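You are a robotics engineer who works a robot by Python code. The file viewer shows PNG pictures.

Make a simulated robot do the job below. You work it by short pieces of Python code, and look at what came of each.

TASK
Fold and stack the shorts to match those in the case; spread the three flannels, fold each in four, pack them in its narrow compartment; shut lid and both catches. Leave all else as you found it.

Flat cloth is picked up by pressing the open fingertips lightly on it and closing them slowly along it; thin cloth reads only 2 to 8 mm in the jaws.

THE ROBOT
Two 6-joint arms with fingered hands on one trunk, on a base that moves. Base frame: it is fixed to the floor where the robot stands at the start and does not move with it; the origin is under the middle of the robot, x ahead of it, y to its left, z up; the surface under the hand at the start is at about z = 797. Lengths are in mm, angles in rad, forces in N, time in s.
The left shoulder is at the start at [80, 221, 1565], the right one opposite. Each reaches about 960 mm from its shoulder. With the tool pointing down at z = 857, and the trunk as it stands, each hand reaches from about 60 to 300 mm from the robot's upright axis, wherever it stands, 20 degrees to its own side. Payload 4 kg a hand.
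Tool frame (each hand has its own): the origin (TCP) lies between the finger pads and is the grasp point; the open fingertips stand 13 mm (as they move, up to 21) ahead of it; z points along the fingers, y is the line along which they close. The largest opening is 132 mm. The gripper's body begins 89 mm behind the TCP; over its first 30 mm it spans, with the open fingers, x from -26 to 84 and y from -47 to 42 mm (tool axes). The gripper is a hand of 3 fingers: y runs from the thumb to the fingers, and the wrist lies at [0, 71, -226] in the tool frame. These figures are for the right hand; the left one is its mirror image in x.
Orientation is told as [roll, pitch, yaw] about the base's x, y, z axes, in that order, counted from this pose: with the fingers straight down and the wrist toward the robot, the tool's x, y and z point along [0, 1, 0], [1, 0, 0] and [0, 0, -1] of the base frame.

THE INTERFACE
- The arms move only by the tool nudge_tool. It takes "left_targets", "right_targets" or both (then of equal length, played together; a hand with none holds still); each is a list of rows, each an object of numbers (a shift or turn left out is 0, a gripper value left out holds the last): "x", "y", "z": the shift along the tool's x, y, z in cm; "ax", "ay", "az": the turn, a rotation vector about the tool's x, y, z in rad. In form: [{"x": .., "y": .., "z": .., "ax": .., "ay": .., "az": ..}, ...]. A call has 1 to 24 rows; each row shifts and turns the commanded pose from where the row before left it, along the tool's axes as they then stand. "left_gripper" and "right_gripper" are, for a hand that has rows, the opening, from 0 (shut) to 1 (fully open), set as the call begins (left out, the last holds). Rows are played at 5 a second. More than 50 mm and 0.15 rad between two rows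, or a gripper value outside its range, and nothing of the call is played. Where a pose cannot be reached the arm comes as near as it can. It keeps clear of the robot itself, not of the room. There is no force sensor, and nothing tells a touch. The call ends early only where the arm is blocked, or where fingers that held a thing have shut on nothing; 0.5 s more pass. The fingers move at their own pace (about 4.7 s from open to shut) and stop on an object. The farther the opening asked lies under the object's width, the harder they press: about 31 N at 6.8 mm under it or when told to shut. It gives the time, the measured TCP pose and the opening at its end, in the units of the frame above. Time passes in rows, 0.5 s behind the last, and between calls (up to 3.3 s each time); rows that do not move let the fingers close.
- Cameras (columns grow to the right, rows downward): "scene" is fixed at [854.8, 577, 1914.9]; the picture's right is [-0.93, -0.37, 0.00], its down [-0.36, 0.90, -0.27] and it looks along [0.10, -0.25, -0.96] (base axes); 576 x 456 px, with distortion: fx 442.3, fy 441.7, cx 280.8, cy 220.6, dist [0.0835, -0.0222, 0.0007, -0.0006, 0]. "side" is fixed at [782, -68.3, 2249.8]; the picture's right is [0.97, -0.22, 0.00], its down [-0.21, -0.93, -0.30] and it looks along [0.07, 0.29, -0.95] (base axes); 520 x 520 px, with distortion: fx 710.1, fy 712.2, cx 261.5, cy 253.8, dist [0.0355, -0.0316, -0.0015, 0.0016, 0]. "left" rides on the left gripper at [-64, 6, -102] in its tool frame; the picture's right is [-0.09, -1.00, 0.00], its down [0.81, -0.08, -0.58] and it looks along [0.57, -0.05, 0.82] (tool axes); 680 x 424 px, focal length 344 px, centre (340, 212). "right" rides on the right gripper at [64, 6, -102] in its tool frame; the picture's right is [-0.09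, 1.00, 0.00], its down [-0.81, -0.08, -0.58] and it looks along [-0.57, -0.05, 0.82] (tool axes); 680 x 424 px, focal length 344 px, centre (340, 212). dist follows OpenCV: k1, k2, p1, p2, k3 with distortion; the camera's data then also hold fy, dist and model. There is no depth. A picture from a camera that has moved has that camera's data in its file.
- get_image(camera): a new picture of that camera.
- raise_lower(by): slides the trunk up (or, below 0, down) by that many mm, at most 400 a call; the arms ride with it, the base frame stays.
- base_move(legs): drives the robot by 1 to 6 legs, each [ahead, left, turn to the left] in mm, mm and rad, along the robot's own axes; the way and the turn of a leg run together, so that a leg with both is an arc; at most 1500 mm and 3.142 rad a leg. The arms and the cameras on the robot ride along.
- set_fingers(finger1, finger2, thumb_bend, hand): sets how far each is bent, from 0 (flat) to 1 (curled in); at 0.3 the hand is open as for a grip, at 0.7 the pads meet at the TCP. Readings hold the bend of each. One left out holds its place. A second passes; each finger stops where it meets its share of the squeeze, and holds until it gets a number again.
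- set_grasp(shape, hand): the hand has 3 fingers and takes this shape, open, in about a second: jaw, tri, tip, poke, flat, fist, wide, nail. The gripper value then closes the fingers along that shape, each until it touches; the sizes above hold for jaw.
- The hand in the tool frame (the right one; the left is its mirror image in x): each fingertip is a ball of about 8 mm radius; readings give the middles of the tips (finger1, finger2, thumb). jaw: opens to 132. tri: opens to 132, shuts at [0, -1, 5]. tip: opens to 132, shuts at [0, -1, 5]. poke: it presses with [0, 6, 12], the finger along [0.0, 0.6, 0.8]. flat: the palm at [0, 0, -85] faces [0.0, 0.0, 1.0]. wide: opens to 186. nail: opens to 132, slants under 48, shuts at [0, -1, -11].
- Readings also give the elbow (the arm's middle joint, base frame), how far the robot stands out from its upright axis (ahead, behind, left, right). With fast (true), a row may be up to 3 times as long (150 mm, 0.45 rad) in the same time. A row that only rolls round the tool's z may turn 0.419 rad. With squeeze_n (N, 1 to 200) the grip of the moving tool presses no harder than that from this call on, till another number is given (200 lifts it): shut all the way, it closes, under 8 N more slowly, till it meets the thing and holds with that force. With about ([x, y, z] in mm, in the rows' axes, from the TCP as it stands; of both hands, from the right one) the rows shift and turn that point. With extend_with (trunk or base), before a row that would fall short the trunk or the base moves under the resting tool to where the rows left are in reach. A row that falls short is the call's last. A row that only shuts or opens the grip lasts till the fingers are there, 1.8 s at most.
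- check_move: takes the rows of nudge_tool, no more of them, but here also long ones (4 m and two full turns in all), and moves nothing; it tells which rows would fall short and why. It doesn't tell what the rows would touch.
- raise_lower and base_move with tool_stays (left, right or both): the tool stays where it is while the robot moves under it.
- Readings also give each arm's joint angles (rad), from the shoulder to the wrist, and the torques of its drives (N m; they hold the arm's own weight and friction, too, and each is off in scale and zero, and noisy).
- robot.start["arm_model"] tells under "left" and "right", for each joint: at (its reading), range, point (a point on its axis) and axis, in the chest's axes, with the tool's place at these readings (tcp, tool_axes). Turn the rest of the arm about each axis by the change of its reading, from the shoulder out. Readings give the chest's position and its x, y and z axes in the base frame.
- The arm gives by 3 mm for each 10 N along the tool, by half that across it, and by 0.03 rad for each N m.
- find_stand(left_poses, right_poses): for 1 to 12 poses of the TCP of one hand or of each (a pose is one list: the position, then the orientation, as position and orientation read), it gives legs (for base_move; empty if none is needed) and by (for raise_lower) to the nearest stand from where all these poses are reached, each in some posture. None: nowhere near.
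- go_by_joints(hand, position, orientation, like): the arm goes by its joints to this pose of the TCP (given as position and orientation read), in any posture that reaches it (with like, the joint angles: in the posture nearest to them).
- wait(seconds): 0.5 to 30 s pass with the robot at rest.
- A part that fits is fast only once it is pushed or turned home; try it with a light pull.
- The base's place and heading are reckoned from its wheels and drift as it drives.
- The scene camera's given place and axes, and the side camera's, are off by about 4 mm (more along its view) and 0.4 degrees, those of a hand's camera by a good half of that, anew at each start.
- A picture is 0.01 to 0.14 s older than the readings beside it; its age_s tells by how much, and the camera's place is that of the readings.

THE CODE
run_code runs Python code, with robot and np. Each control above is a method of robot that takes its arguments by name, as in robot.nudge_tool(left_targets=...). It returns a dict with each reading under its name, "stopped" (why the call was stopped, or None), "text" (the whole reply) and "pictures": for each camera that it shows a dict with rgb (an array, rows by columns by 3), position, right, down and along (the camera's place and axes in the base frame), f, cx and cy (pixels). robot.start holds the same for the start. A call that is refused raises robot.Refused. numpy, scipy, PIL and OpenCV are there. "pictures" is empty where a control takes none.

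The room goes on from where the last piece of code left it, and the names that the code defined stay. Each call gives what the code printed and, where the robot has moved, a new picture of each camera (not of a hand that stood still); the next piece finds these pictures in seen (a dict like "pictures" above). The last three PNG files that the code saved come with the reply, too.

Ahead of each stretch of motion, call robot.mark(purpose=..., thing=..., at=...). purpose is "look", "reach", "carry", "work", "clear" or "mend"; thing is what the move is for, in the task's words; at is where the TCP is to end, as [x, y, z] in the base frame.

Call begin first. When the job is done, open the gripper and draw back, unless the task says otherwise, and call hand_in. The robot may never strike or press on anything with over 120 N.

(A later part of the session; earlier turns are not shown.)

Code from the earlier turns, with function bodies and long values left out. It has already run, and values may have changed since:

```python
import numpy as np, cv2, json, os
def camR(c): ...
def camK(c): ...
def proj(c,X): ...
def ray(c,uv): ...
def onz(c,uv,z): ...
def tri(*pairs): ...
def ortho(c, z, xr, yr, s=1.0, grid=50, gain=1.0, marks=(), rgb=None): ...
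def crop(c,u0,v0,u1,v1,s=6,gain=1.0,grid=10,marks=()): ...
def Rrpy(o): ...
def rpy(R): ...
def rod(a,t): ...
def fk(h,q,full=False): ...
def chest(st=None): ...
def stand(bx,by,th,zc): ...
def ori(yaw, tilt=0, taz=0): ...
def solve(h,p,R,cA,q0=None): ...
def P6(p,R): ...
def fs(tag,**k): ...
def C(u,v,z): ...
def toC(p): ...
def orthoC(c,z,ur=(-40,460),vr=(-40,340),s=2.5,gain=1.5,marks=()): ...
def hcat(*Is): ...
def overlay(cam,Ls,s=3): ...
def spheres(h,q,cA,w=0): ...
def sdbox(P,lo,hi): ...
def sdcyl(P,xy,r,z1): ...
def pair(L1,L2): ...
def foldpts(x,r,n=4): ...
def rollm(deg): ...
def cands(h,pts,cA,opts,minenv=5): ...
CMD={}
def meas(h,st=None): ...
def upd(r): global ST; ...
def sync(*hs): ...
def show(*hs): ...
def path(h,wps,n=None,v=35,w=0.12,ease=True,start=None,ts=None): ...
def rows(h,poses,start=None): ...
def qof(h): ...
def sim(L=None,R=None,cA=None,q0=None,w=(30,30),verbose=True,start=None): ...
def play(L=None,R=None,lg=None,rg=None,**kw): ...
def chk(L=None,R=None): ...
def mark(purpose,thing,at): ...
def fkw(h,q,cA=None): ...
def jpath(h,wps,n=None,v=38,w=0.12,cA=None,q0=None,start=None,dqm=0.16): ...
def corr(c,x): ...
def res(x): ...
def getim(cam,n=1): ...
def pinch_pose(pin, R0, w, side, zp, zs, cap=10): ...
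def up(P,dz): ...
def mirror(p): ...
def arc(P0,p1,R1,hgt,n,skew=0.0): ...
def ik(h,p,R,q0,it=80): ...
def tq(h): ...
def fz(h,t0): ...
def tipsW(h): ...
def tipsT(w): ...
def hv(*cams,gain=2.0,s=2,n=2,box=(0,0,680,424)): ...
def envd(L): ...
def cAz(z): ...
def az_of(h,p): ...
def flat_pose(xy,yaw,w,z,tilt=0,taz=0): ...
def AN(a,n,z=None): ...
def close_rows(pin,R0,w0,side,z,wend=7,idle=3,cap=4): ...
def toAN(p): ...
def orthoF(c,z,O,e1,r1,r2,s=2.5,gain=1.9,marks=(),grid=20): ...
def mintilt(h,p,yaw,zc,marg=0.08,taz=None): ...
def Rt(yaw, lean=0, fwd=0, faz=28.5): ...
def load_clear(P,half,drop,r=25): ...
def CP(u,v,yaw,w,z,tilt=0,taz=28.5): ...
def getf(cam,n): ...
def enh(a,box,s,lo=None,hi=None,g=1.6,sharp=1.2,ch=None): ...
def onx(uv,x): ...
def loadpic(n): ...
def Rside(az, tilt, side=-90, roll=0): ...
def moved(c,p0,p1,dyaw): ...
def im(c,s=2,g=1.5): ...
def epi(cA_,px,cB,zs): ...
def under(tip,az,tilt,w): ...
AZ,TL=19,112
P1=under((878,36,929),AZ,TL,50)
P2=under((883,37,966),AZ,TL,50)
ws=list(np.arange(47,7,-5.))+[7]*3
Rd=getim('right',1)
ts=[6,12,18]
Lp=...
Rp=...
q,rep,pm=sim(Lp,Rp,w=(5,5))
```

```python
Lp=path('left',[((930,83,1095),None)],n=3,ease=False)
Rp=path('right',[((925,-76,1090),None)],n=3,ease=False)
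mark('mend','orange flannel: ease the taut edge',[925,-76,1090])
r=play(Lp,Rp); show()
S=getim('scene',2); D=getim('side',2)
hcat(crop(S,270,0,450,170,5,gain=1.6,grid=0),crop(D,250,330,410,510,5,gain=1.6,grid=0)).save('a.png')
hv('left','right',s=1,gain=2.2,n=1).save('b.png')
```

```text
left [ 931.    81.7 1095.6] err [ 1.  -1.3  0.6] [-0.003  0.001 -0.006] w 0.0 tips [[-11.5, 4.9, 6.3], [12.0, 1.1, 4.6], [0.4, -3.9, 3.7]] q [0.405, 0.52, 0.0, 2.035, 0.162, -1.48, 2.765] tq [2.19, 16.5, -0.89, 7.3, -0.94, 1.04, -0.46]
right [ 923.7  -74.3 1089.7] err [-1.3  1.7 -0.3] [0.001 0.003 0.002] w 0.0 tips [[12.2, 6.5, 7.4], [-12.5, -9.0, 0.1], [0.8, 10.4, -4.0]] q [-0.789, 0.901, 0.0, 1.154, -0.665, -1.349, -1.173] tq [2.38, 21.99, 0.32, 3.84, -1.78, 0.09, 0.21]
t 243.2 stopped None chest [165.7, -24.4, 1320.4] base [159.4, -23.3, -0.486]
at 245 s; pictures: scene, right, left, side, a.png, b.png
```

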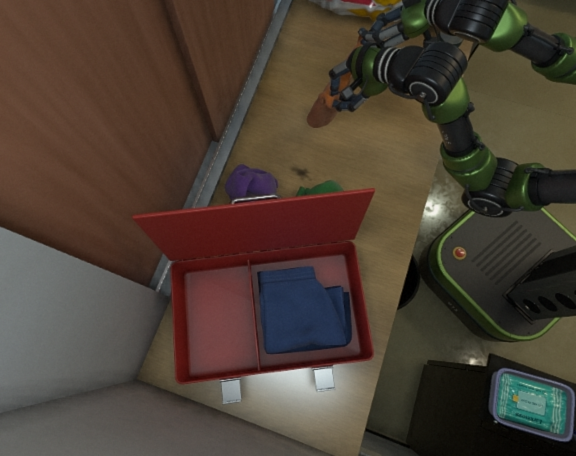

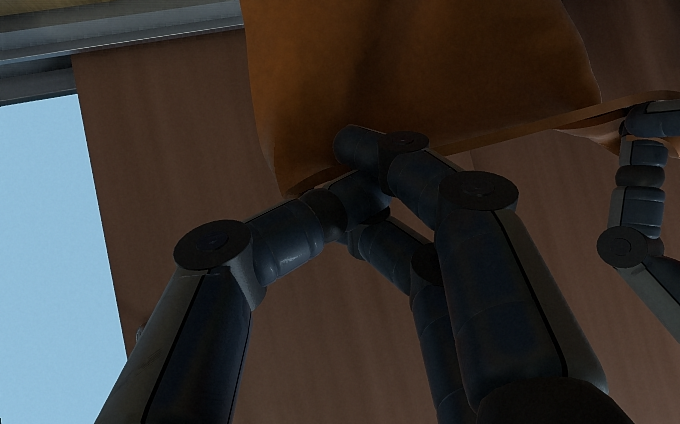

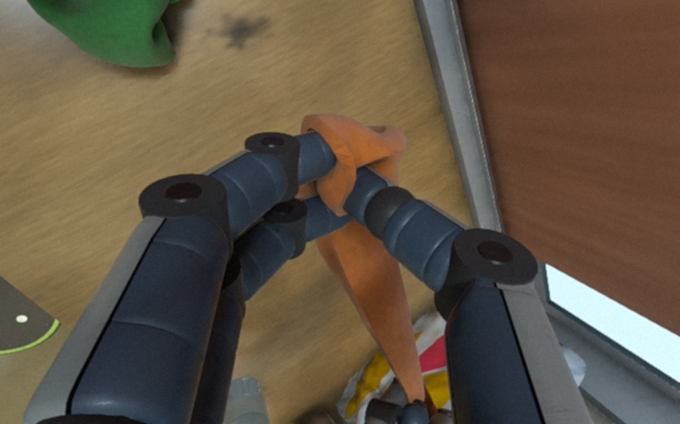

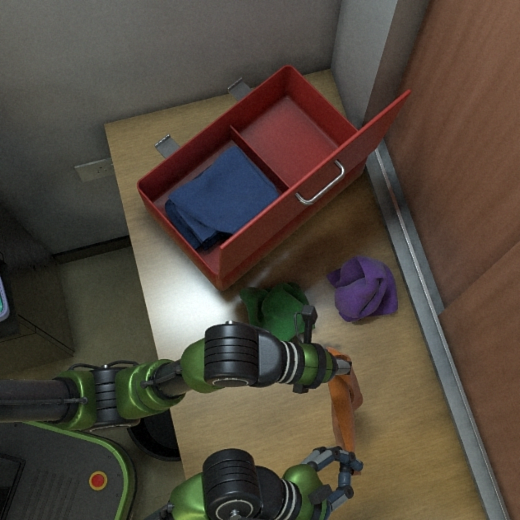

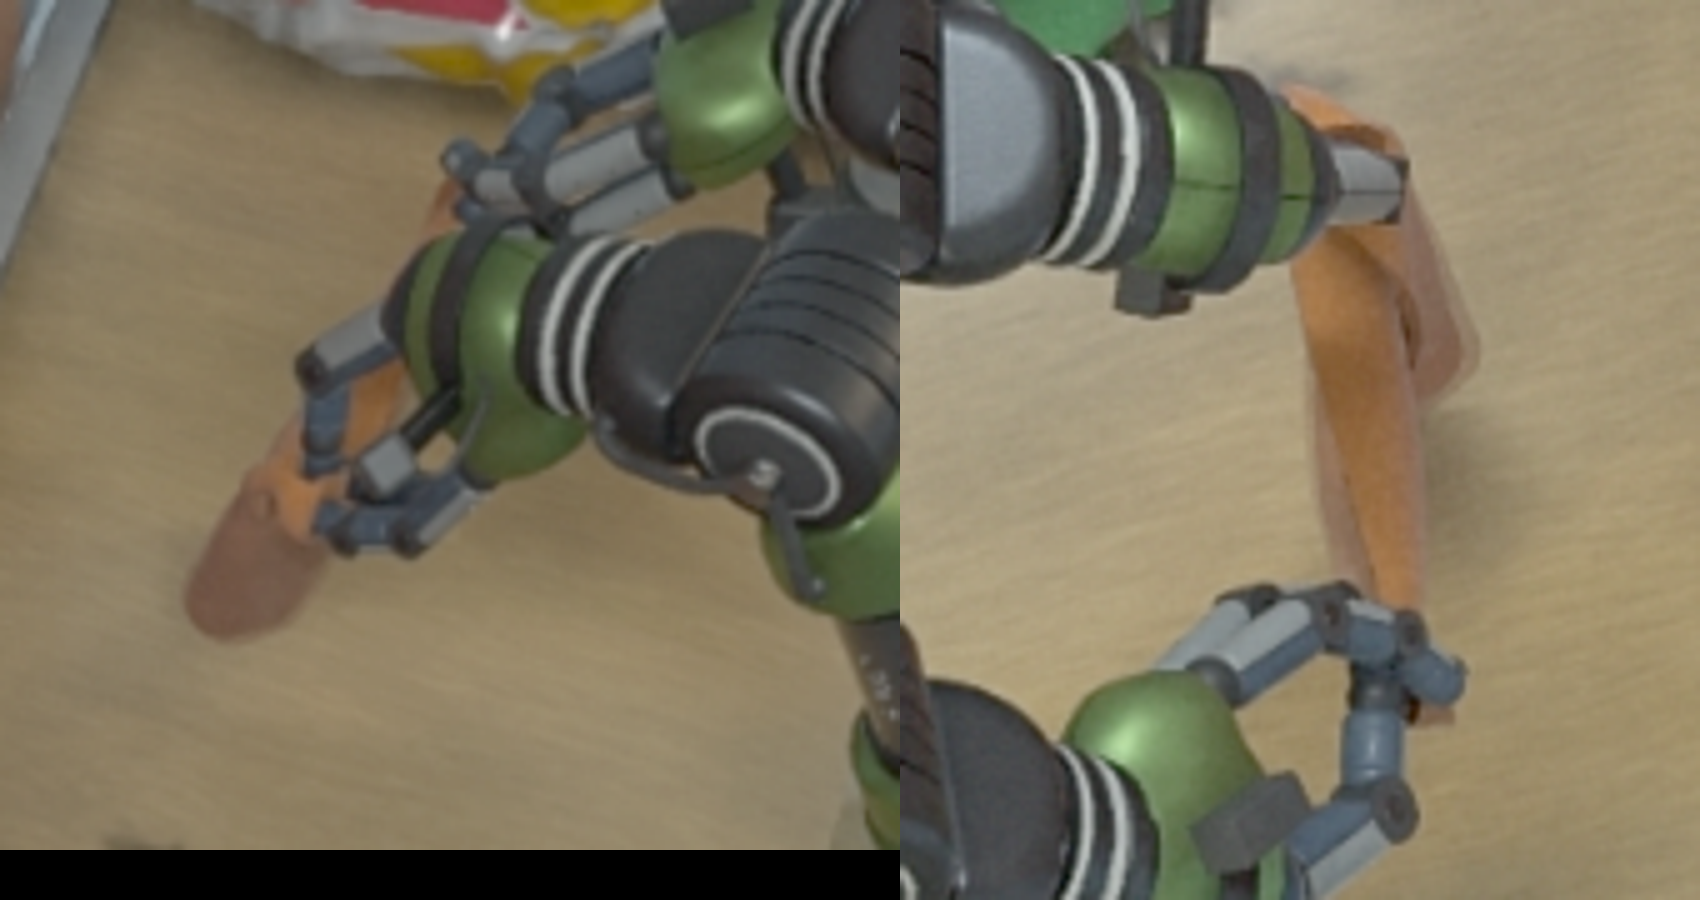

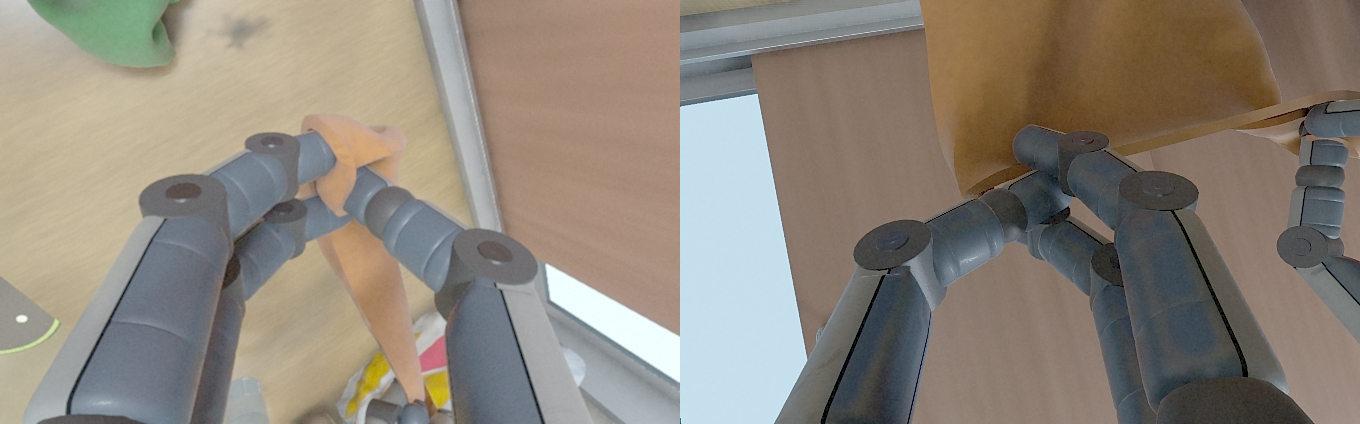

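```python
xs=[(985,1075),(985,1030),(905,965),(795,880),(730,838),(700,826)]
tl=[28,28,24,16,10,8]; tr=[55,55,48,35,26,22]
Lp=path('left',[((x+3,83,z+2),ori(155,t,10)) for (x,z),t in zip(xs,tl)],n=24)
Rp=path('right',[((x-3,-72,z),ori(100,t,15)) for (x,z),t in zip(xs,tr)],n=24)
d=[np.linalg.norm(a[0]-b[0]) for a,b in zip(Rp,Lp)]; print(np.round([min(d),max(d)]))
q,rep,pm=sim(Lp,Rp,w=(5,5))
```

```text
[155. 158.]
left n 24 {'err': 0.0, 'marg': 0.233, 'env': (86, 'heapg', 14), 'dq': 0.072, 'step': 24.157, 'rot': 0.028, 'sing': 1.168} q [ 0.39 -0.25  2.22  0.2  -1.18  2.77]
right n 24 {'err': 0.0, 'marg': 0.359, 'env': (89, 'table', 22), 'dq': 0.157, 'step': 24.037, 'rot': 0.043, 'sing': 1.026} q [-0.95  0.41  1.41 -0.74 -1.65 -1.27]
arm gap (18, 20)
at 245 s; pictures: none, as the robot has not moved
```

```python
mark('work','orange flannel: spread',[697,-72,826])
r=play(Lp,Rp); show()
S=getim('scene',2); D=getim('side',2)
hcat(ortho(S,801,(620,1060),(-220,220),s=2,gain=1.5),ortho(D,801,(620,1060),(-220,220),s=2,gain=1.5)).save('a.png')
hv('left','right',s=1,gain=2.0,n=1).save('b.png')
```

```text
left [704.2  83.7 830. ] err [1.2 0.7 2. ] [-0.003 -0.004 -0.003] w 0.0 tips [[-11.5, 4.9, 6.3], [12.0, 1.1, 4.6], [0.4, -3.9, 3.7]] q [0.4, -0.251, 0.0, 2.222, 0.215, -1.175, 2.763] tq [1.53, 4.93, -0.75, 9.14, -0.97, 0.62, -0.49]
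right [695.7 -70.6 826.7] err [-1.3  1.4  0.7] [-0.     0.003  0.002] w 0.0 tips [[12.0, 6.2, 6.5], [-12.5, -9.0, 0.1], [0.8, 10.4, -4.0]] q [-0.948, 0.414, 0.0, 1.405, -0.742, -1.648, -1.272] tq [1.51, 15.17, -0.07, 3.25, -1.91, -0.74, 0.1]
t 250.5 stopped None chest [163.5, -24.2, 1320.5] base [159.4, -23.3, -0.486]
at 251 s; pictures: scene, right, left, side, a.png, b.png
```

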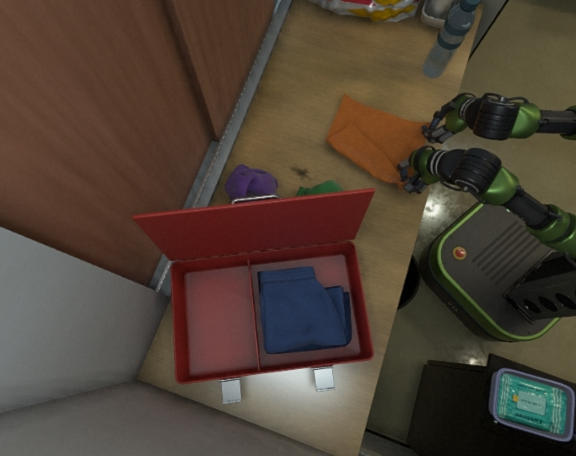

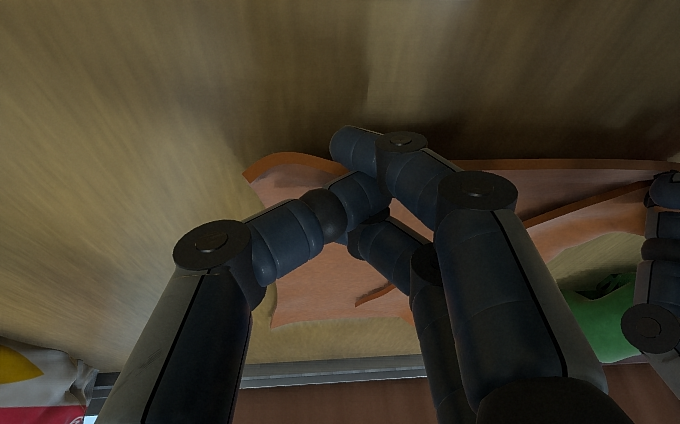

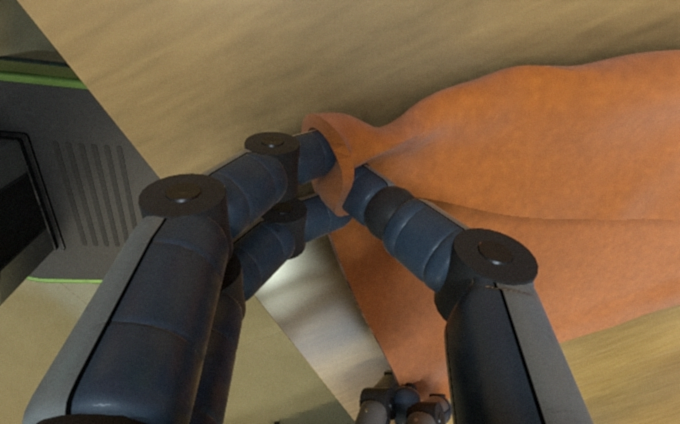

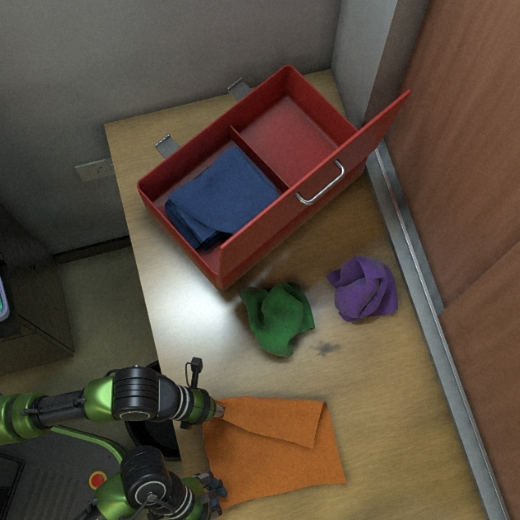

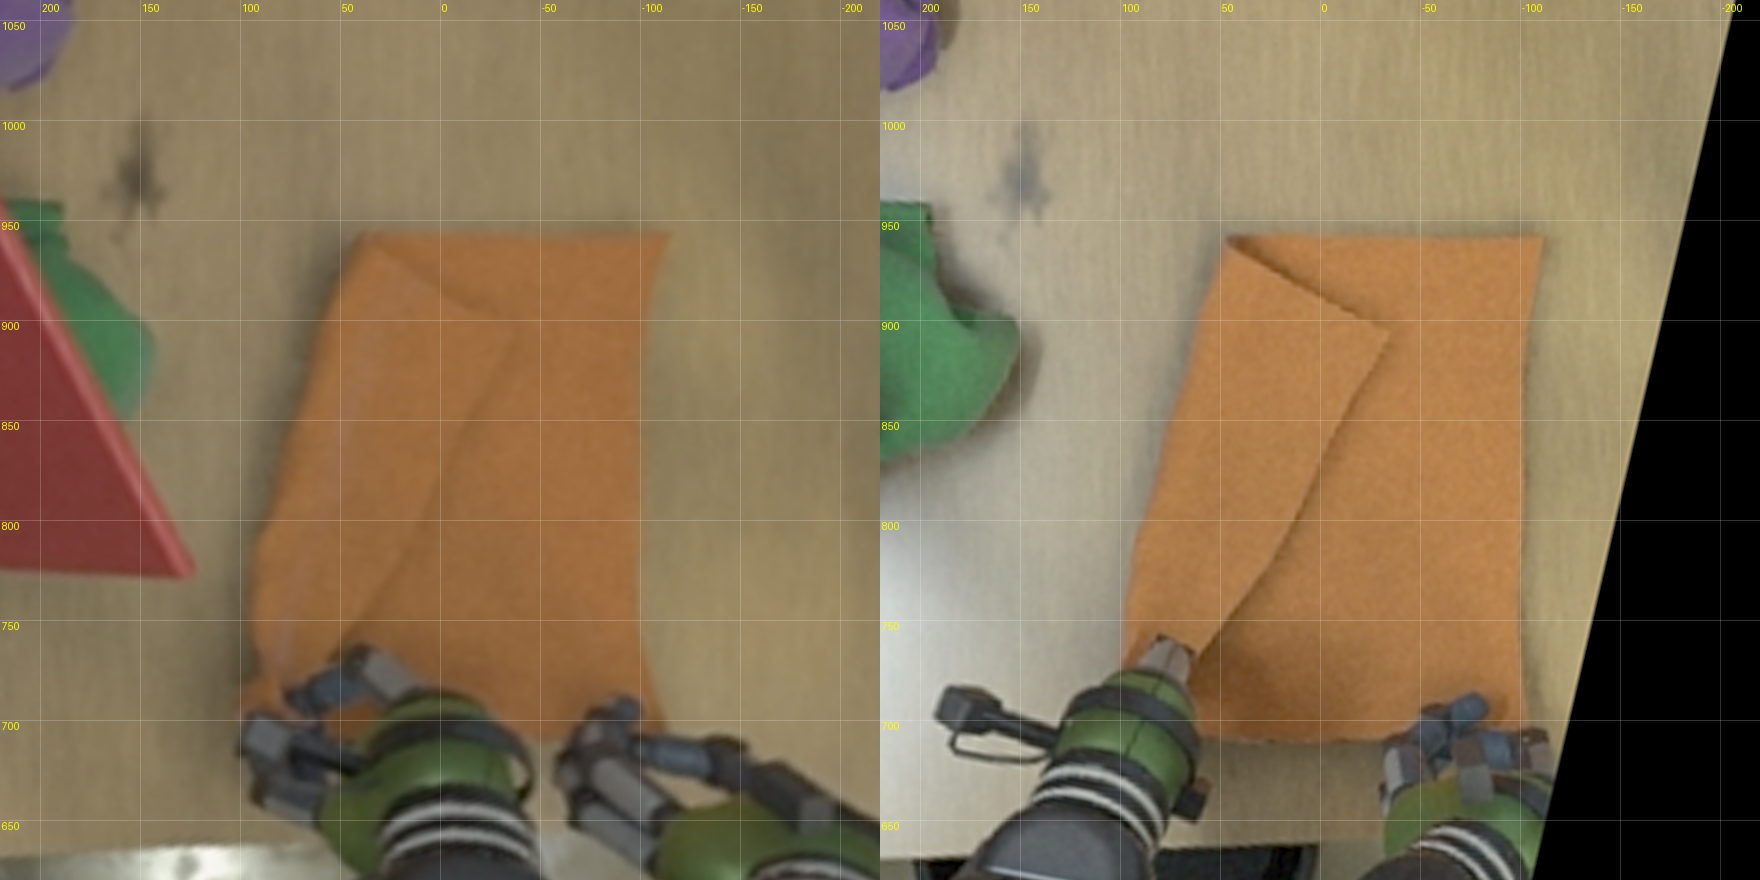

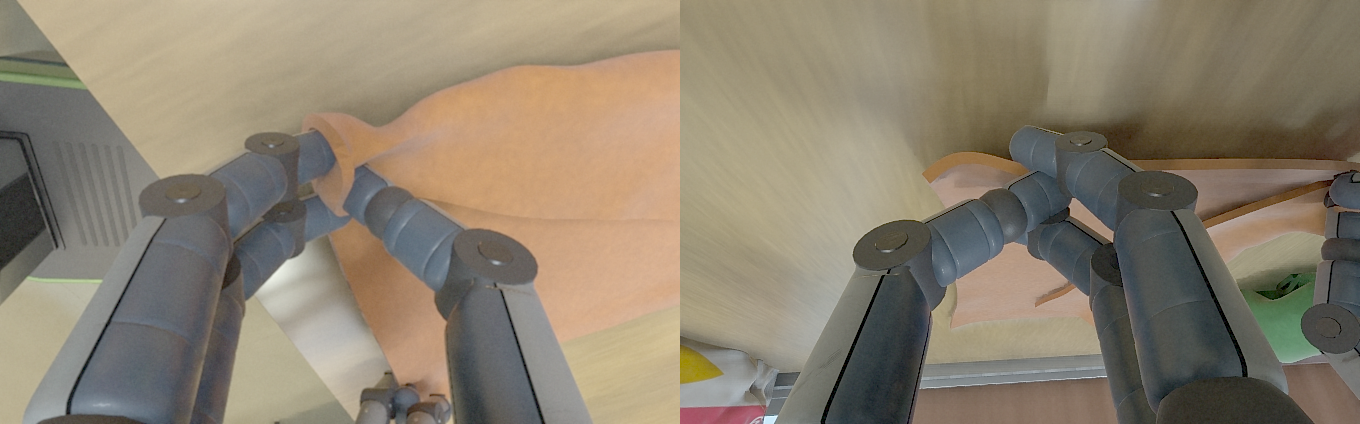

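```python
Ra=getim('right',2); La=getim('left',2); S=getim('scene',4); D=getim('side',4)
hcat(crop(Ra,240,180,680,360,3,gain=2.5,grid=20)).save('a.png')
hcat(crop(D,290,385,360,495,7,gain=1.6,grid=10),crop(S,315,85,385,175,8,gain=1.8,grid=10)).save('b.png')
```

```text
at 251 s; pictures: a.png, b.png
```

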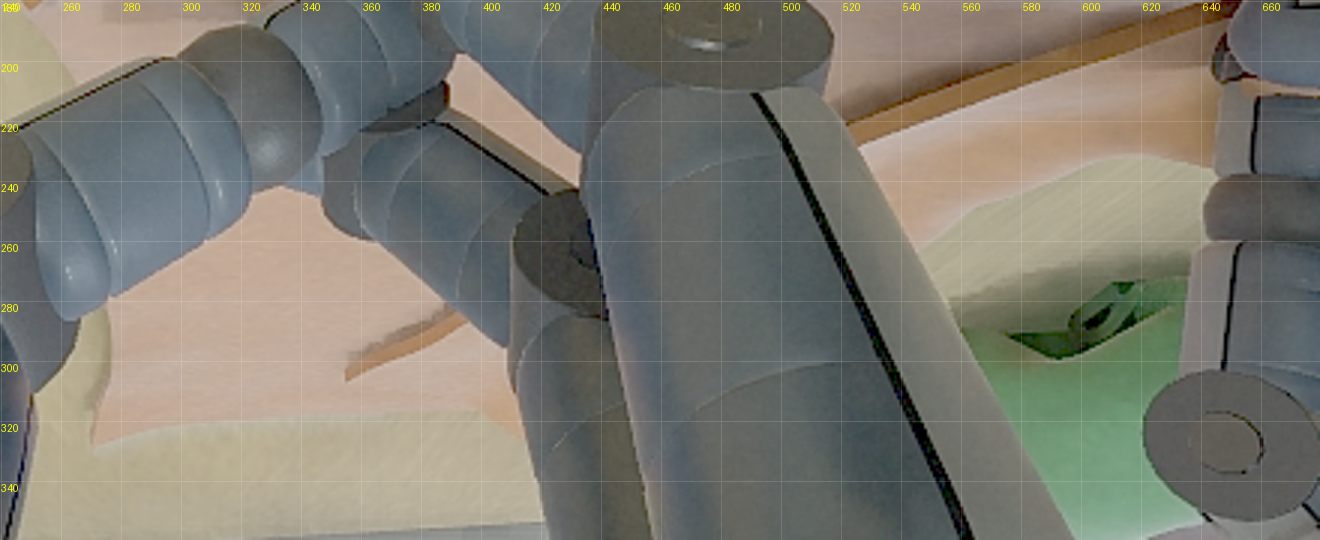

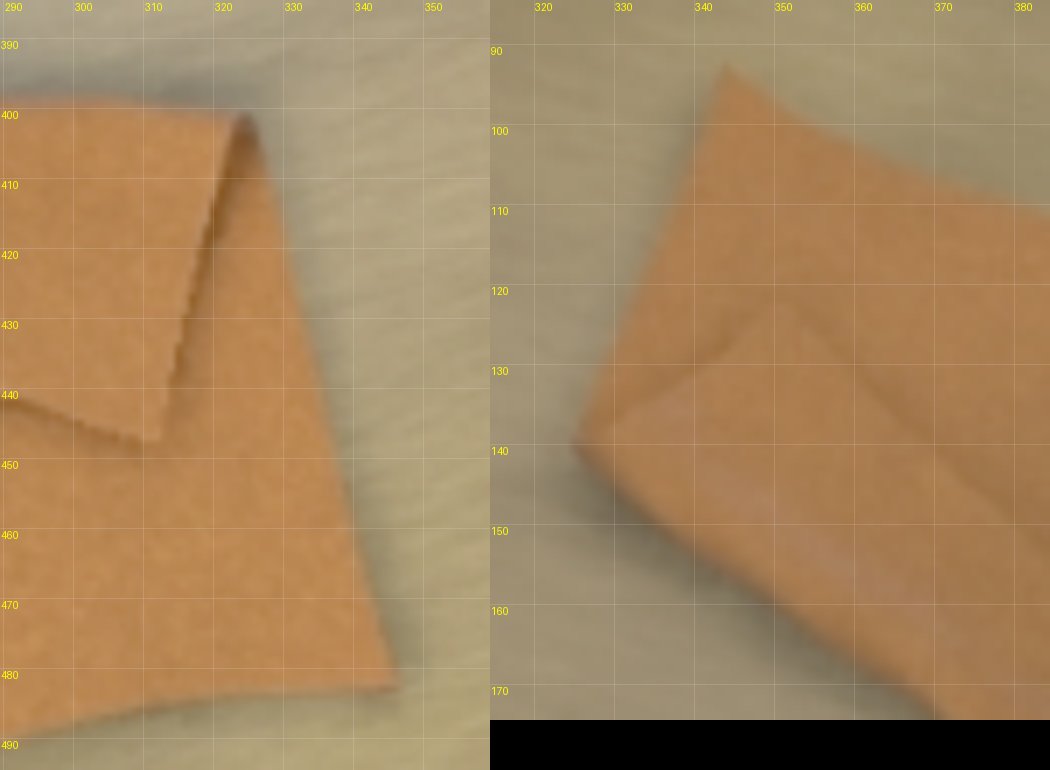

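```python
print('flap corner top',tri((Ra,(355,307)),(D,(312,447.5))))
print('far right corner',tri((Ra,(270,328)),(D,(346.3,483)),(S,(344,92.5))))
print('fold end',tri((D,(324.5,401)),(S,(324.5,140))))
for px in [(395,286),(530,225),(590,204)]:
    print(px)
    for z in (803,807,811,815,820,825):
        P=onz(Ra,px,z); print(z,np.round(P[:2]),end='; ')
    print()
```

```text
flap corner top (array([893.9, -35.1, 802.6]), [1.0, 1.0])
far right corner (array([ 942.4, -113. ,  804.9]), [0.4, 1.0, 1.3])
fold end (array([941.3,  45.8, 813. ]), [2.1, 2.1])
(395, 286)
803 [846. -12.]; 807 [835. -15.]; 811 [825. -18.]; 815 [814. -21.]; 820 [802. -25.]; 825 [789. -28.]; 
(530, 225)
803 [757.  47.]; 807 [750.  42.]; 811 [743.  36.]; 815 [737.  31.]; 820 [728.  24.]; 825 [720.  17.]; 
(590, 204)
803 [735.  69.]; 807 [730.  62.]; 811 [724.  56.]; 815 [718.  50.]; 820 [711.  41.]; 825 [704.  33.];
at 251 s; pictures: none, as the robot has not moved
```

```python
RL=CMD['left'][1]; RR=CMD['right'][1]
Lp=path('left',[((703,88,828),RL),((700,104,835),RL),((700,118,875),ori(152,6,0)),((735,120,925),ori(150,8,-60))],n=14,ts=[3,6,10,14])
Rp=path('right',[((695,-75,824),RR),((672,-84,826),RR),((660,-100,865),ori(112,22,20)),((700,-120,925),ori(132,16,40))],n=14,ts=[3,6,10,14])
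q,rep,pm=sim(Lp,Rp,w=(30,30))
if max(rep[h]['err'] for h in rep)<1e-3 and pm[0]>5 and min(rep[h]['env'][0] for h in rep)>25 and rep['right']['rot']<.15:
    mark('clear','orange flannel',[700,-120,925])
    r=play(Lp,Rp,lg=30,rg=30); show()
    S=getim('scene',2); D=getim('side',2)
    hcat(ortho(S,801,(620,1060),(-220,220),s=2,gain=1.5),ortho(D,801,(620,1060),(-220,220),s=2,gain=1.5)).save('a.png')
```

```text
left n 14 {'err': 0.0, 'marg': 0.233, 'env': (89, 'lid', 13), 'dq': 0.065, 'step': 18.796, 'rot': 0.037, 'sing': 1.178} q [ 0.64  0.01  2.27  0.52 -1.61  2.7 ]
right n 14 {'err': 0.0, 'marg': 0.333, 'env': (74, 'bottle', 13), 'dq': 0.14, 'step': 22.907, 'rot': 0.104, 'sing': 1.565} q [-0.79  0.42  1.7  -0.53 -1.57 -2.05]
arm gap (18, 0)
left [735.1 121.3 925.5] err [0.1 1.3 0.5] [ 0.003  0.001 -0.002] w 30.2 tips [[-11.8, 22.6, 5.0], [12.1, 22.5, 5.6], [-0.5, -24.3, 4.0]] q [0.641, 0.01, 0.0, 2.276, 0.518, -1.611, 2.695] tq [0.31, 8.64, -1.01, 7.63, 0.67, 0.83, -0.1]
right [ 699.  -120.4  926.1] err [-1.  -0.4  1.1] [0.003 0.003 0.002] w 29.2 tips [[12.2, 22.7, 5.8], [-11.6, 22.9, 4.8], [0.0, -23.7, 4.0]] q [-0.791, 0.417, 0.0, 1.716, -0.525, -1.569, -2.053] tq [-0.08, 16.66, 0.29, 3.57, -0.7, 0.54, 0.23]
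t 255.0 stopped None chest [163.9, -24.4, 1320.5] base [159.3, -23.3, -0.486]
at 255 s; pictures: scene, right, left, side, a.png
```

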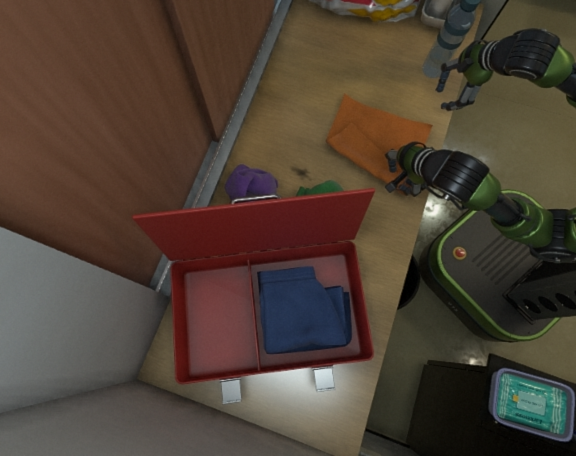

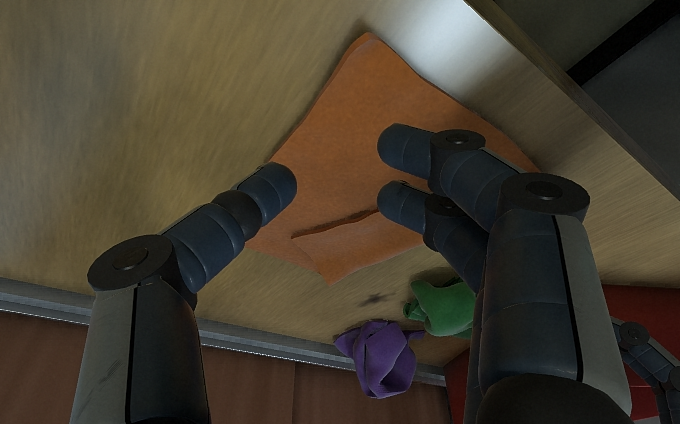

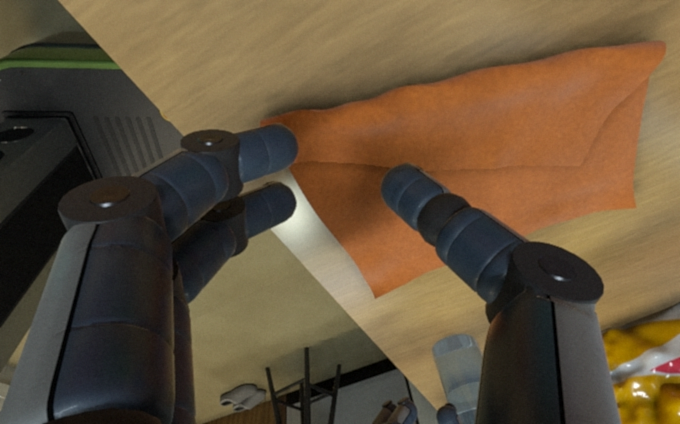

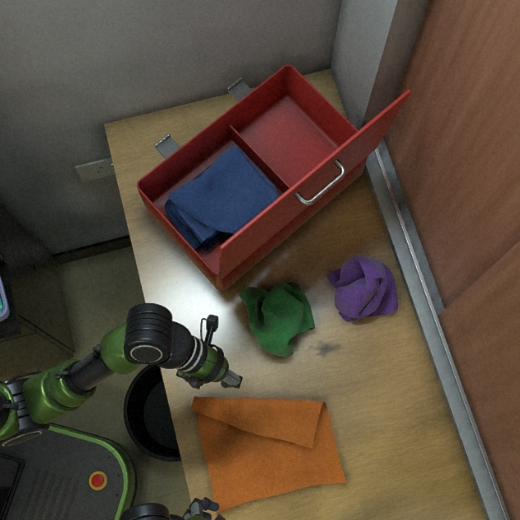

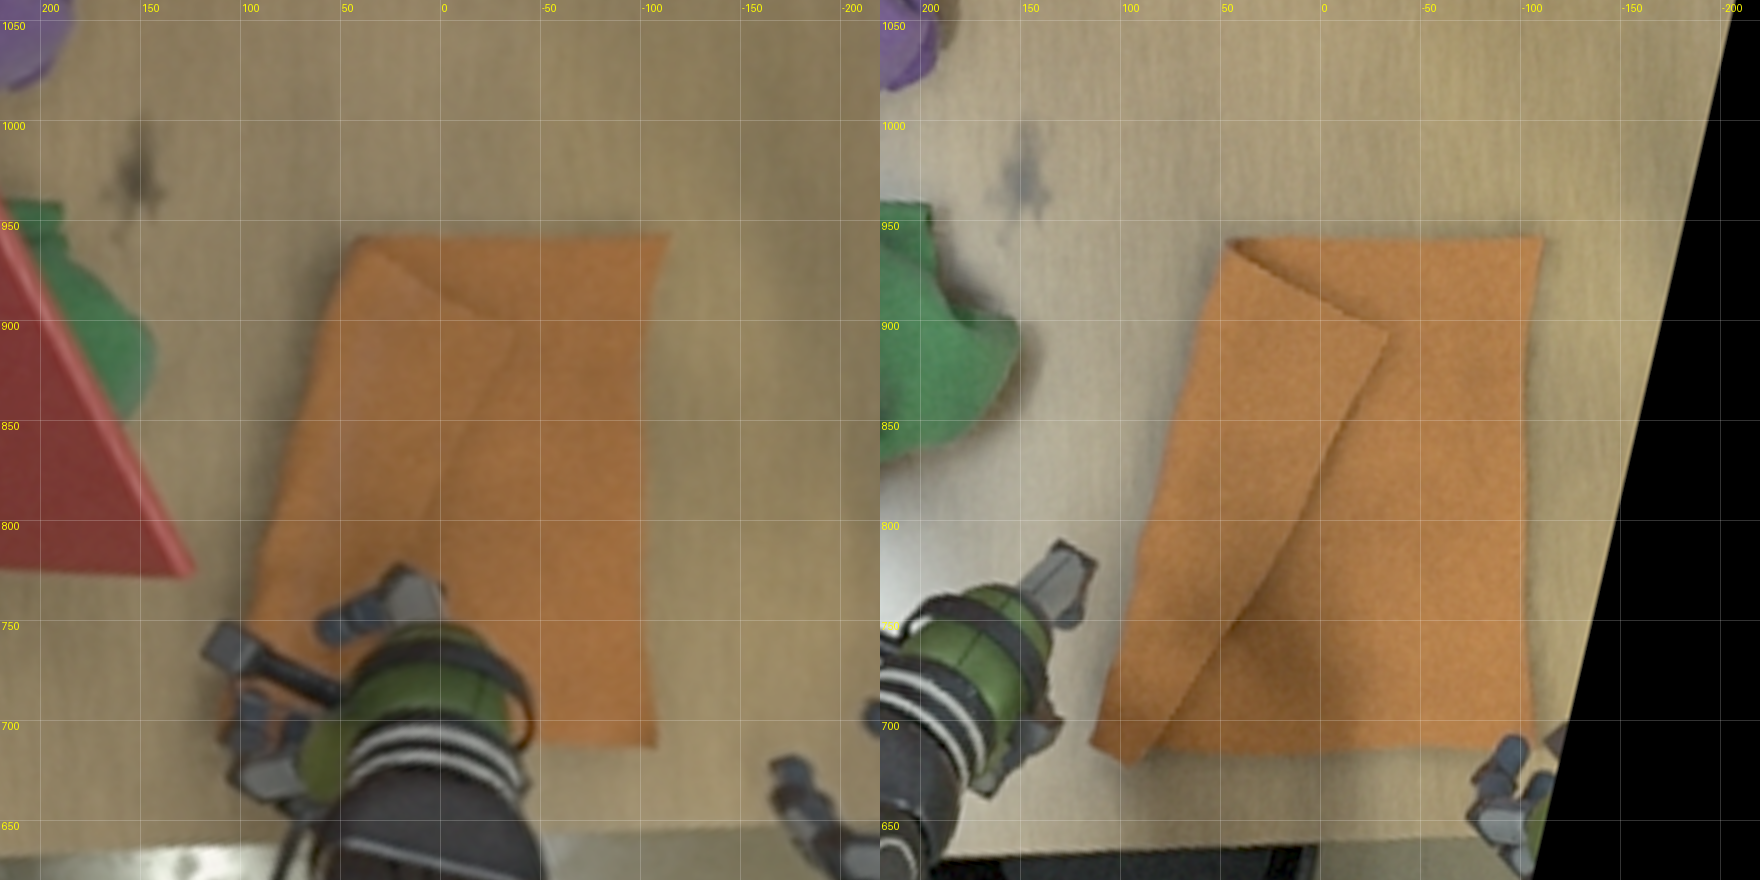

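```python
WL,WR=84,80
def LP(xy,yaw,z,t=8): return flat_pose(xy,yaw,WL,z,t,yaw+90)
def RP(xy,yaw,z,t=10): return flat_pose(xy,yaw,WR,z,t,yaw-90)
L0=LP((835,17),151,802); R0=RP((830,-82),165,798)
Lp=path('left',[up(L0,35),L0],n=13,ts=[9,13]); Rp=path('right',[up(R0,35),R0],n=13,ts=[9,13])
q,rep,pm=sim(Lp,Rp,w=(WL,WR))
for P,w in((L0,WL),(R0,WR)): print((tipsT(w)@P[1].T+P[0]).round(1))
L1=LP((862,95),160,801,5); L2=LP((872,150),165,800,3)
R1_=RP((830,-120),165,798,8)
Lq=path('left',[L1,L2],n=12,start=L0); Rq=path('right',[R1_],n=12,start=R0)
q,rep,pm=sim(Lq,Rq,q0=q,w=(WL,WR),start={'left':L0,'right':R0})
print((tipsT(WL)@L2[1].T+L2[0]).round(1))
```

```text
left n 13 {'err': 0.0, 'marg': 0.141, 'env': (79, 'heapg', 12), 'dq': 0.081, 'step': 28.763, 'rot': 0.022, 'sing': 1.324} q [ 0.36  0.24  1.66  0.34 -1.32  2.83]
right n 13 {'err': 0.0, 'marg': 0.474, 'env': (59, 'bottle', 3), 'dq': 0.133, 'step': 27.518, 'rot': 0.076, 'sing': 0.83} q [-0.73  0.87  0.6  -0.24 -0.83 -2.47]
arm gap (51, 8)
[[784.8  30.9 813.4]
 [796.2  51.8 810. ]
 [879.3  -7.5 810. ]]
[[779.9 -80.5 806. ]
 [786.2 -57.7 810.1]
 [876.9 -94.6 806. ]]
left n 12 {'err': 0.0, 'marg': 0.173, 'env': (10, 'heapg', 11), 'dq': 0.022, 'step': 13.554, 'rot': 0.027, 'sing': 1.266} q [ 0.58  0.28  1.61  0.27 -1.27  2.8 ]
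right n 12 {'err': 0.0, 'marg': 0.459, 'env': (54, 'bottle', 11), 'dq': 0.008, 'step': 3.694, 'rot': 0.003, 'sing': 0.831} q [-0.68  0.84  0.67 -0.23 -0.86 -2.54]
arm gap (58, 0)
[[819.9 151.5 809.1]
 [826.1 174.6 807.9]
 [920.9 136.9 808.1]]
at 255 s; pictures: none, as the robot has not moved
```

```python
L0=LP((834,13),151,802,3); R0=RP((830,-82),165,798,10)
Lp=path('left',[up(L0,35),L0],n=13,ts=[9,13]); Rp=path('right',[up(R0,35),R0],n=13,ts=[9,13])
q,rep,pm=sim(Lp,Rp,w=(WL,WR))
if max(rep[h]['err'] for h in rep)<1e-3 and pm[0]>15:
    mark('reach','orange flannel: folded-over flap',L0[0])
    r=play(Lp,Rp,lg=WL,rg=WR); show(); print(tipsW('left').round(1),tipsW('right').round(1))
    L1=LP((858,85),159,801.5,2)
    Lq=path('left',[L1],n=8); Rq=path('right',[RP((830,-115),165,798,9)],n=8)
    mark('work','orange flannel: spread',L1[0])
    r=play(Lq,Rq); show()
    S=getim('scene',2); D=getim('side',2)
    hcat(ortho(S,801,(620,1060),(-220,220),s=2,gain=1.5),ortho(D,801,(620,1060),(-220,220),s=2,gain=1.5)).save('a.png')
```

```text
left n 13 {'err': 0.0, 'marg': 0.142, 'env': (93, 'heapg', 12), 'dq': 0.076, 'step': 29.193, 'rot': 0.019, 'sing': 1.289} q [ 0.32  0.22  1.7   0.25 -1.29  2.84]
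right n 13 {'err': 0.0, 'marg': 0.474, 'env': (59, 'bottle', 3), 'dq': 0.133, 'step': 27.518, 'rot': 0.076, 'sing': 0.83} q [-0.73  0.87  0.6  -0.24 -0.83 -2.47]
arm gap (38, 8)
left [832.9  14.6 816.9] err [-0.9  1.3  1.9] [ 0.001 -0.001 -0.001] w 84.2 tips [[-11.6, 49.5, 4.8], [12.2, 49.8, 5.6], [-0.5, -50.7, 3.6]] q [0.316, 0.213, 0.0, 1.71, 0.257, -1.293, 2.834] tq [-0.5, 12.35, -0.57, 6.98, 0.61, 0.35, -0.04]
right [830.4 -81.9 814.4] err [0.8 0.7 2.7] [-0.001 -0.008  0.007] w 79.6 tips [[12.8, 47.8, 5.2], [-11.7, 46.3, 5.0], [0.1, -48.9, 3.6]] q [-0.726, 0.859, 0.0, 0.635, -0.237, -0.84, -2.482] tq [0.39, 19.47, 0.65, 1.6, -0.48, 0.0, 0.28]
t 258.1 stopped None chest [163.7, -24.4, 1320.6] base [159.3, -23.3, -0.486]
[[795.1  48.6 812.6]
 [783.2  28.  813. ]
 [877.3  -9.7 812.2]] [[781.  -81.1 808.5]
 [788.6 -58.2 813. ]
 [877.7 -93.7 809.3]]
left [857.6  85.6 816.2] err [-0.2  0.4  1.8] [-0.003 -0.002 -0.007] w 83.9 tips [[-12.4, 51.4, 3.9], [12.0, 49.9, 5.4], [-0.5, -50.7, 3.6]] q [0.452, 0.243, 0.0, 1.672, 0.248, -1.278, 2.822] tq [0.37, 12.85, -0.67, 7.52, -0.21, 0.39, -0.13]
right [ 830.6 -114.7  812.9] err [1.  0.8 1.3] [ 0.002 -0.007  0.002] w 78.8 tips [[12.8, 47.8, 5.2], [-11.7, 46.3, 5.0], [0.1, -48.9, 3.6]] q [-0.681, 0.827, 0.0, 0.691, -0.213, -0.864, -2.543] tq [0.28, 19.08, -0.07, 2.21, -0.67, -0.21, 0.09]
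t 260.3 stopped None chest [164.2, -24.6, 1320.5] base [159.4, -23.3, -0.486]
at 260 s; pictures: scene, right, left, side, a.png
```

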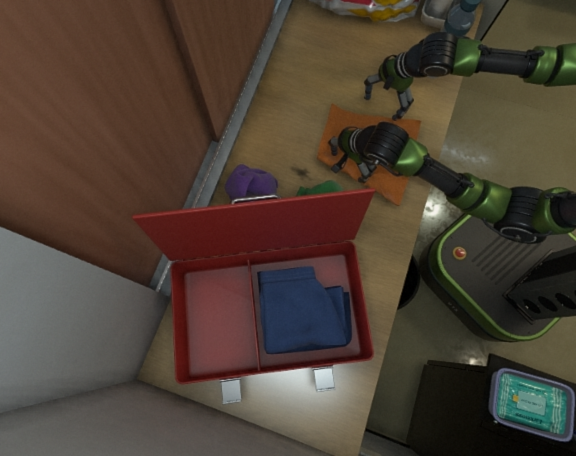

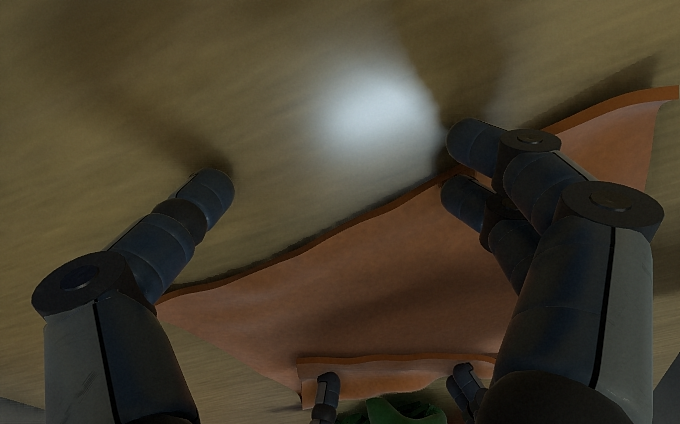

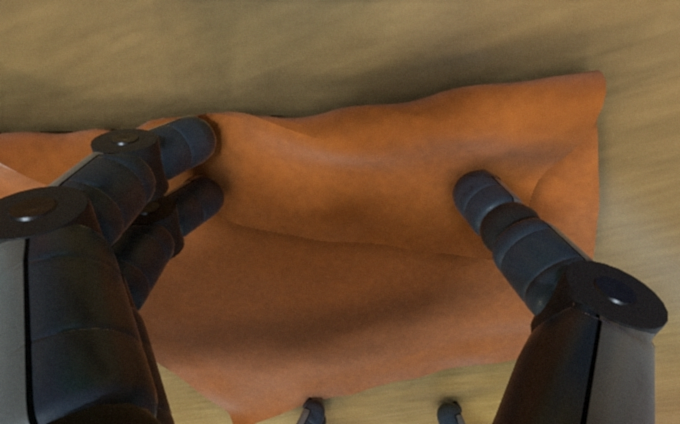

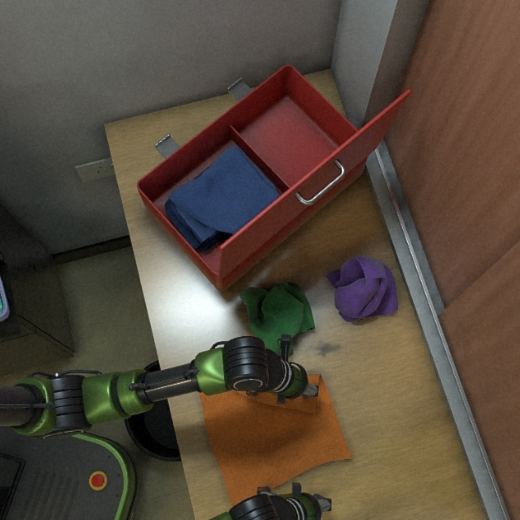

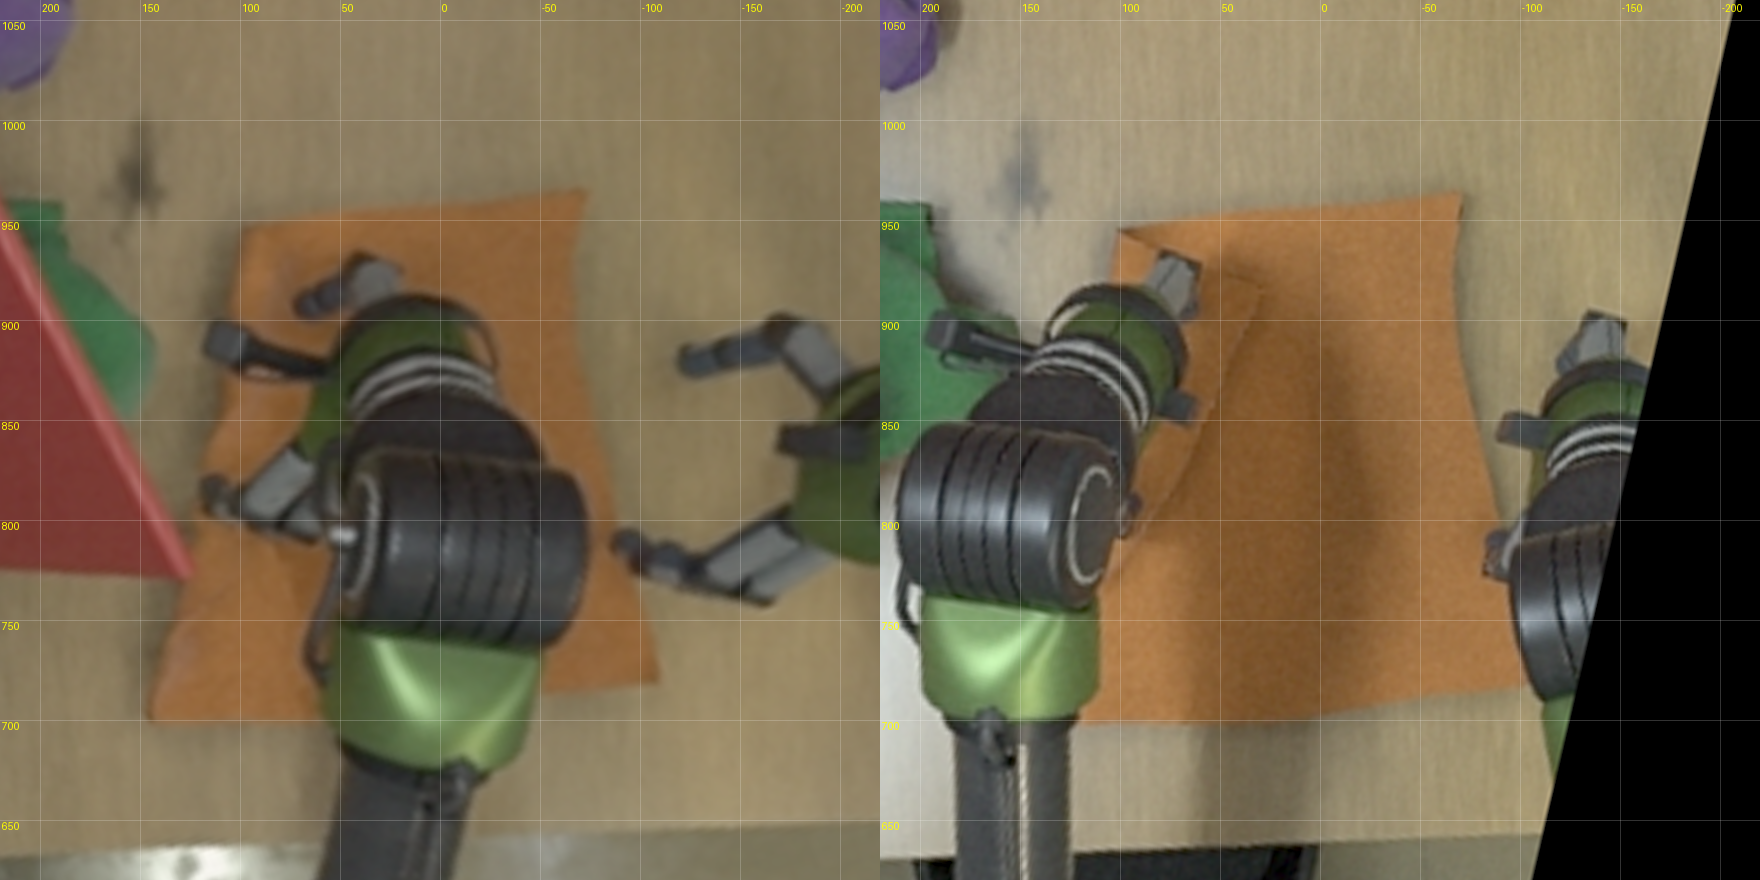

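```python
R0=RP((850,-30),168,794,3)
Rp=path('right',[up(CMD['right'],12),up(R0,18),R0],n=9,ts=[2,6.5,9])
Lp=path('left',[LP((858,85),159,803,2)],n=9)
q,rep,pm=sim(Lp,Rp,w=(WL,WR))
if max(rep[h]['err'] for h in rep)<1e-3 and pm[0]>10:
    mark('mend','orange flannel: pin it',R0[0])
    t0=tq('right'); r=play(Lp,Rp); show(); print(tipsW('left').round(1),tipsW('right').round(1),fz('right',t0))
    L1=LP((868,140),165,802,2)
    Lq=path('left',[L1],n=9); Rq=path('right',[RP((846,-85),166,794,3)],n=9)
    sim(Lq,Rq,w=(WL,WR))
    mark('work','orange flannel: spread',L1[0])
    r=play(Lq,Rq); show()
    S=getim('scene',2); D=getim('side',2)
    hcat(ortho(S,801,(620,1060),(-220,220),s=2,gain=1.5),ortho(D,801,(620,1060),(-220,220),s=2,gain=1.5)).save('a.png')
```

```text
left n 9 {'err': 0.0, 'marg': 0.172, 'env': (46, 'heapg', 0), 'dq': 0.01, 'step': 0.207, 'rot': 0.0, 'sing': 1.274} q [ 0.45  0.25  1.66  0.24 -1.28  2.83]
right n 9 {'err': 0.098, 'marg': 0.443, 'env': (57, 'bottle', 0), 'dq': 0.208, 'step': 34.528, 'rot': 0.033, 'sing': 0.818, 'first_bad': 4.0} q [-0.82  0.95  0.48 -0.35 -0.83 -2.44]
arm gap (35, 5)
at 260 s; pictures: none, as the robot has not moved
```

```python
WR=100
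R0=RP((826,-38),168,794,4)
Rp=path('right',[up(CMD['right'],12),up(R0,16),R0],n=9,ts=[2,6.5,9])
Lp=path('left',[LP((858,85),159,803,2)],n=9)
q,rep,pm=sim(Lp,Rp,w=(WL,WR))
if max(rep[h]['err'] for h in rep)<1e-3 and pm[0]>10:
    mark('mend','orange flannel: pin it',R0[0])
    t0=tq('right'); r=play(Lp,Rp,rg=WR); show(); print(tipsW('left').round(1),tipsW('right').round(1),fz('right',t0))
    L1=LP((868,140),165,802,2)
    Lq=path('left',[L1],n=9); Rq=path('right',[RP((822,-90),165,794,4)],n=9)
    sim(Lq,Rq,w=(WL,WR))
    mark('work','orange flannel: spread',L1[0])
    r=play(Lq,Rq); show()
    S=getim('scene',2); D=getim('side',2)
    hcat(ortho(S,801,(620,1060),(-220,220),s=2,gain=1.5),ortho(D,801,(620,1060),(-220,220),s=2,gain=1.5)).save('a.png')
```

```text
left n 9 {'err': 0.0, 'marg': 0.172, 'env': (46, 'heapg', 0), 'dq': 0.01, 'step': 0.207, 'rot': 0.0, 'sing': 1.274} q [ 0.45  0.25  1.66  0.24 -1.28  2.83]
right n 9 {'err': 0.183, 'marg': 0.151, 'env': (57, 'bottle', 0), 'dq': 0.12, 'step': 30.481, 'rot': 0.029, 'sing': 0.685, 'first_bad': 7.0} q [-0.82  1.08  0.19 -0.45 -0.69 -2.31]
arm gap (38, 5)
at 260 s; pictures: none, as the robot has not moved
```

```python
for xy,yaw,t,w in [((820,-42),168,10,100),((810,-42),168,8,100),((810,-42),175,6,100),((820,-42),175,8,80),((805,-42),168,4,110),((820,-42),178,8,100)]:
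    WR=w; P=RP(xy,yaw,794,t); qq,e,m=solve('right',P[0],P[1],chest(),qof('right')); print(xy,yaw,t,w,round(e,4),qq.round(2),(tipsT(w)@P[1].T+P[0]).round(0).tolist())
```

```text
(820, -42) 168 10 100 0.0 [-0.78  0.88  0.57 -0.25 -0.81 -2.45] [[760.0, -41.0, 802.0], [765.0, -18.0, 806.0], [877.0, -54.0, 802.0]]
(810, -42) 168 8 100 0.0 [-0.8   0.84  0.66 -0.29 -0.87 -2.45] [[750.0, -41.0, 802.0], [755.0, -18.0, 805.0], [867.0, -54.0, 802.0]]
(810, -42) 175 6 100 0.0 [-0.8   0.85  0.63 -0.23 -0.84 -2.61] [[750.0, -49.0, 802.0], [753.0, -25.0, 805.0], [868.0, -47.0, 802.0]]
(820, -42) 175 8 80 0.0 [-0.78  0.91  0.52 -0.19 -0.77 -2.62] [[770.0, -49.0, 802.0], [773.0, -26.0, 805.0], [868.0, -46.0, 802.0]]
(805, -42) 168 4 110 0.0 [-0.83  0.85  0.64 -0.37 -0.9  -2.43] [[740.0, -40.0, 802.0], [745.0, -17.0, 804.0], [867.0, -55.0, 802.0]]
(820, -42) 178 8 100 0.0 [-0.78  0.91  0.52 -0.14 -0.76 -2.7 ] [[761.0, -52.0, 802.0], [762.0, -28.0, 805.0], [879.0, -44.0, 802.0]]
at 260 s; pictures: none, as the robot has not moved
```

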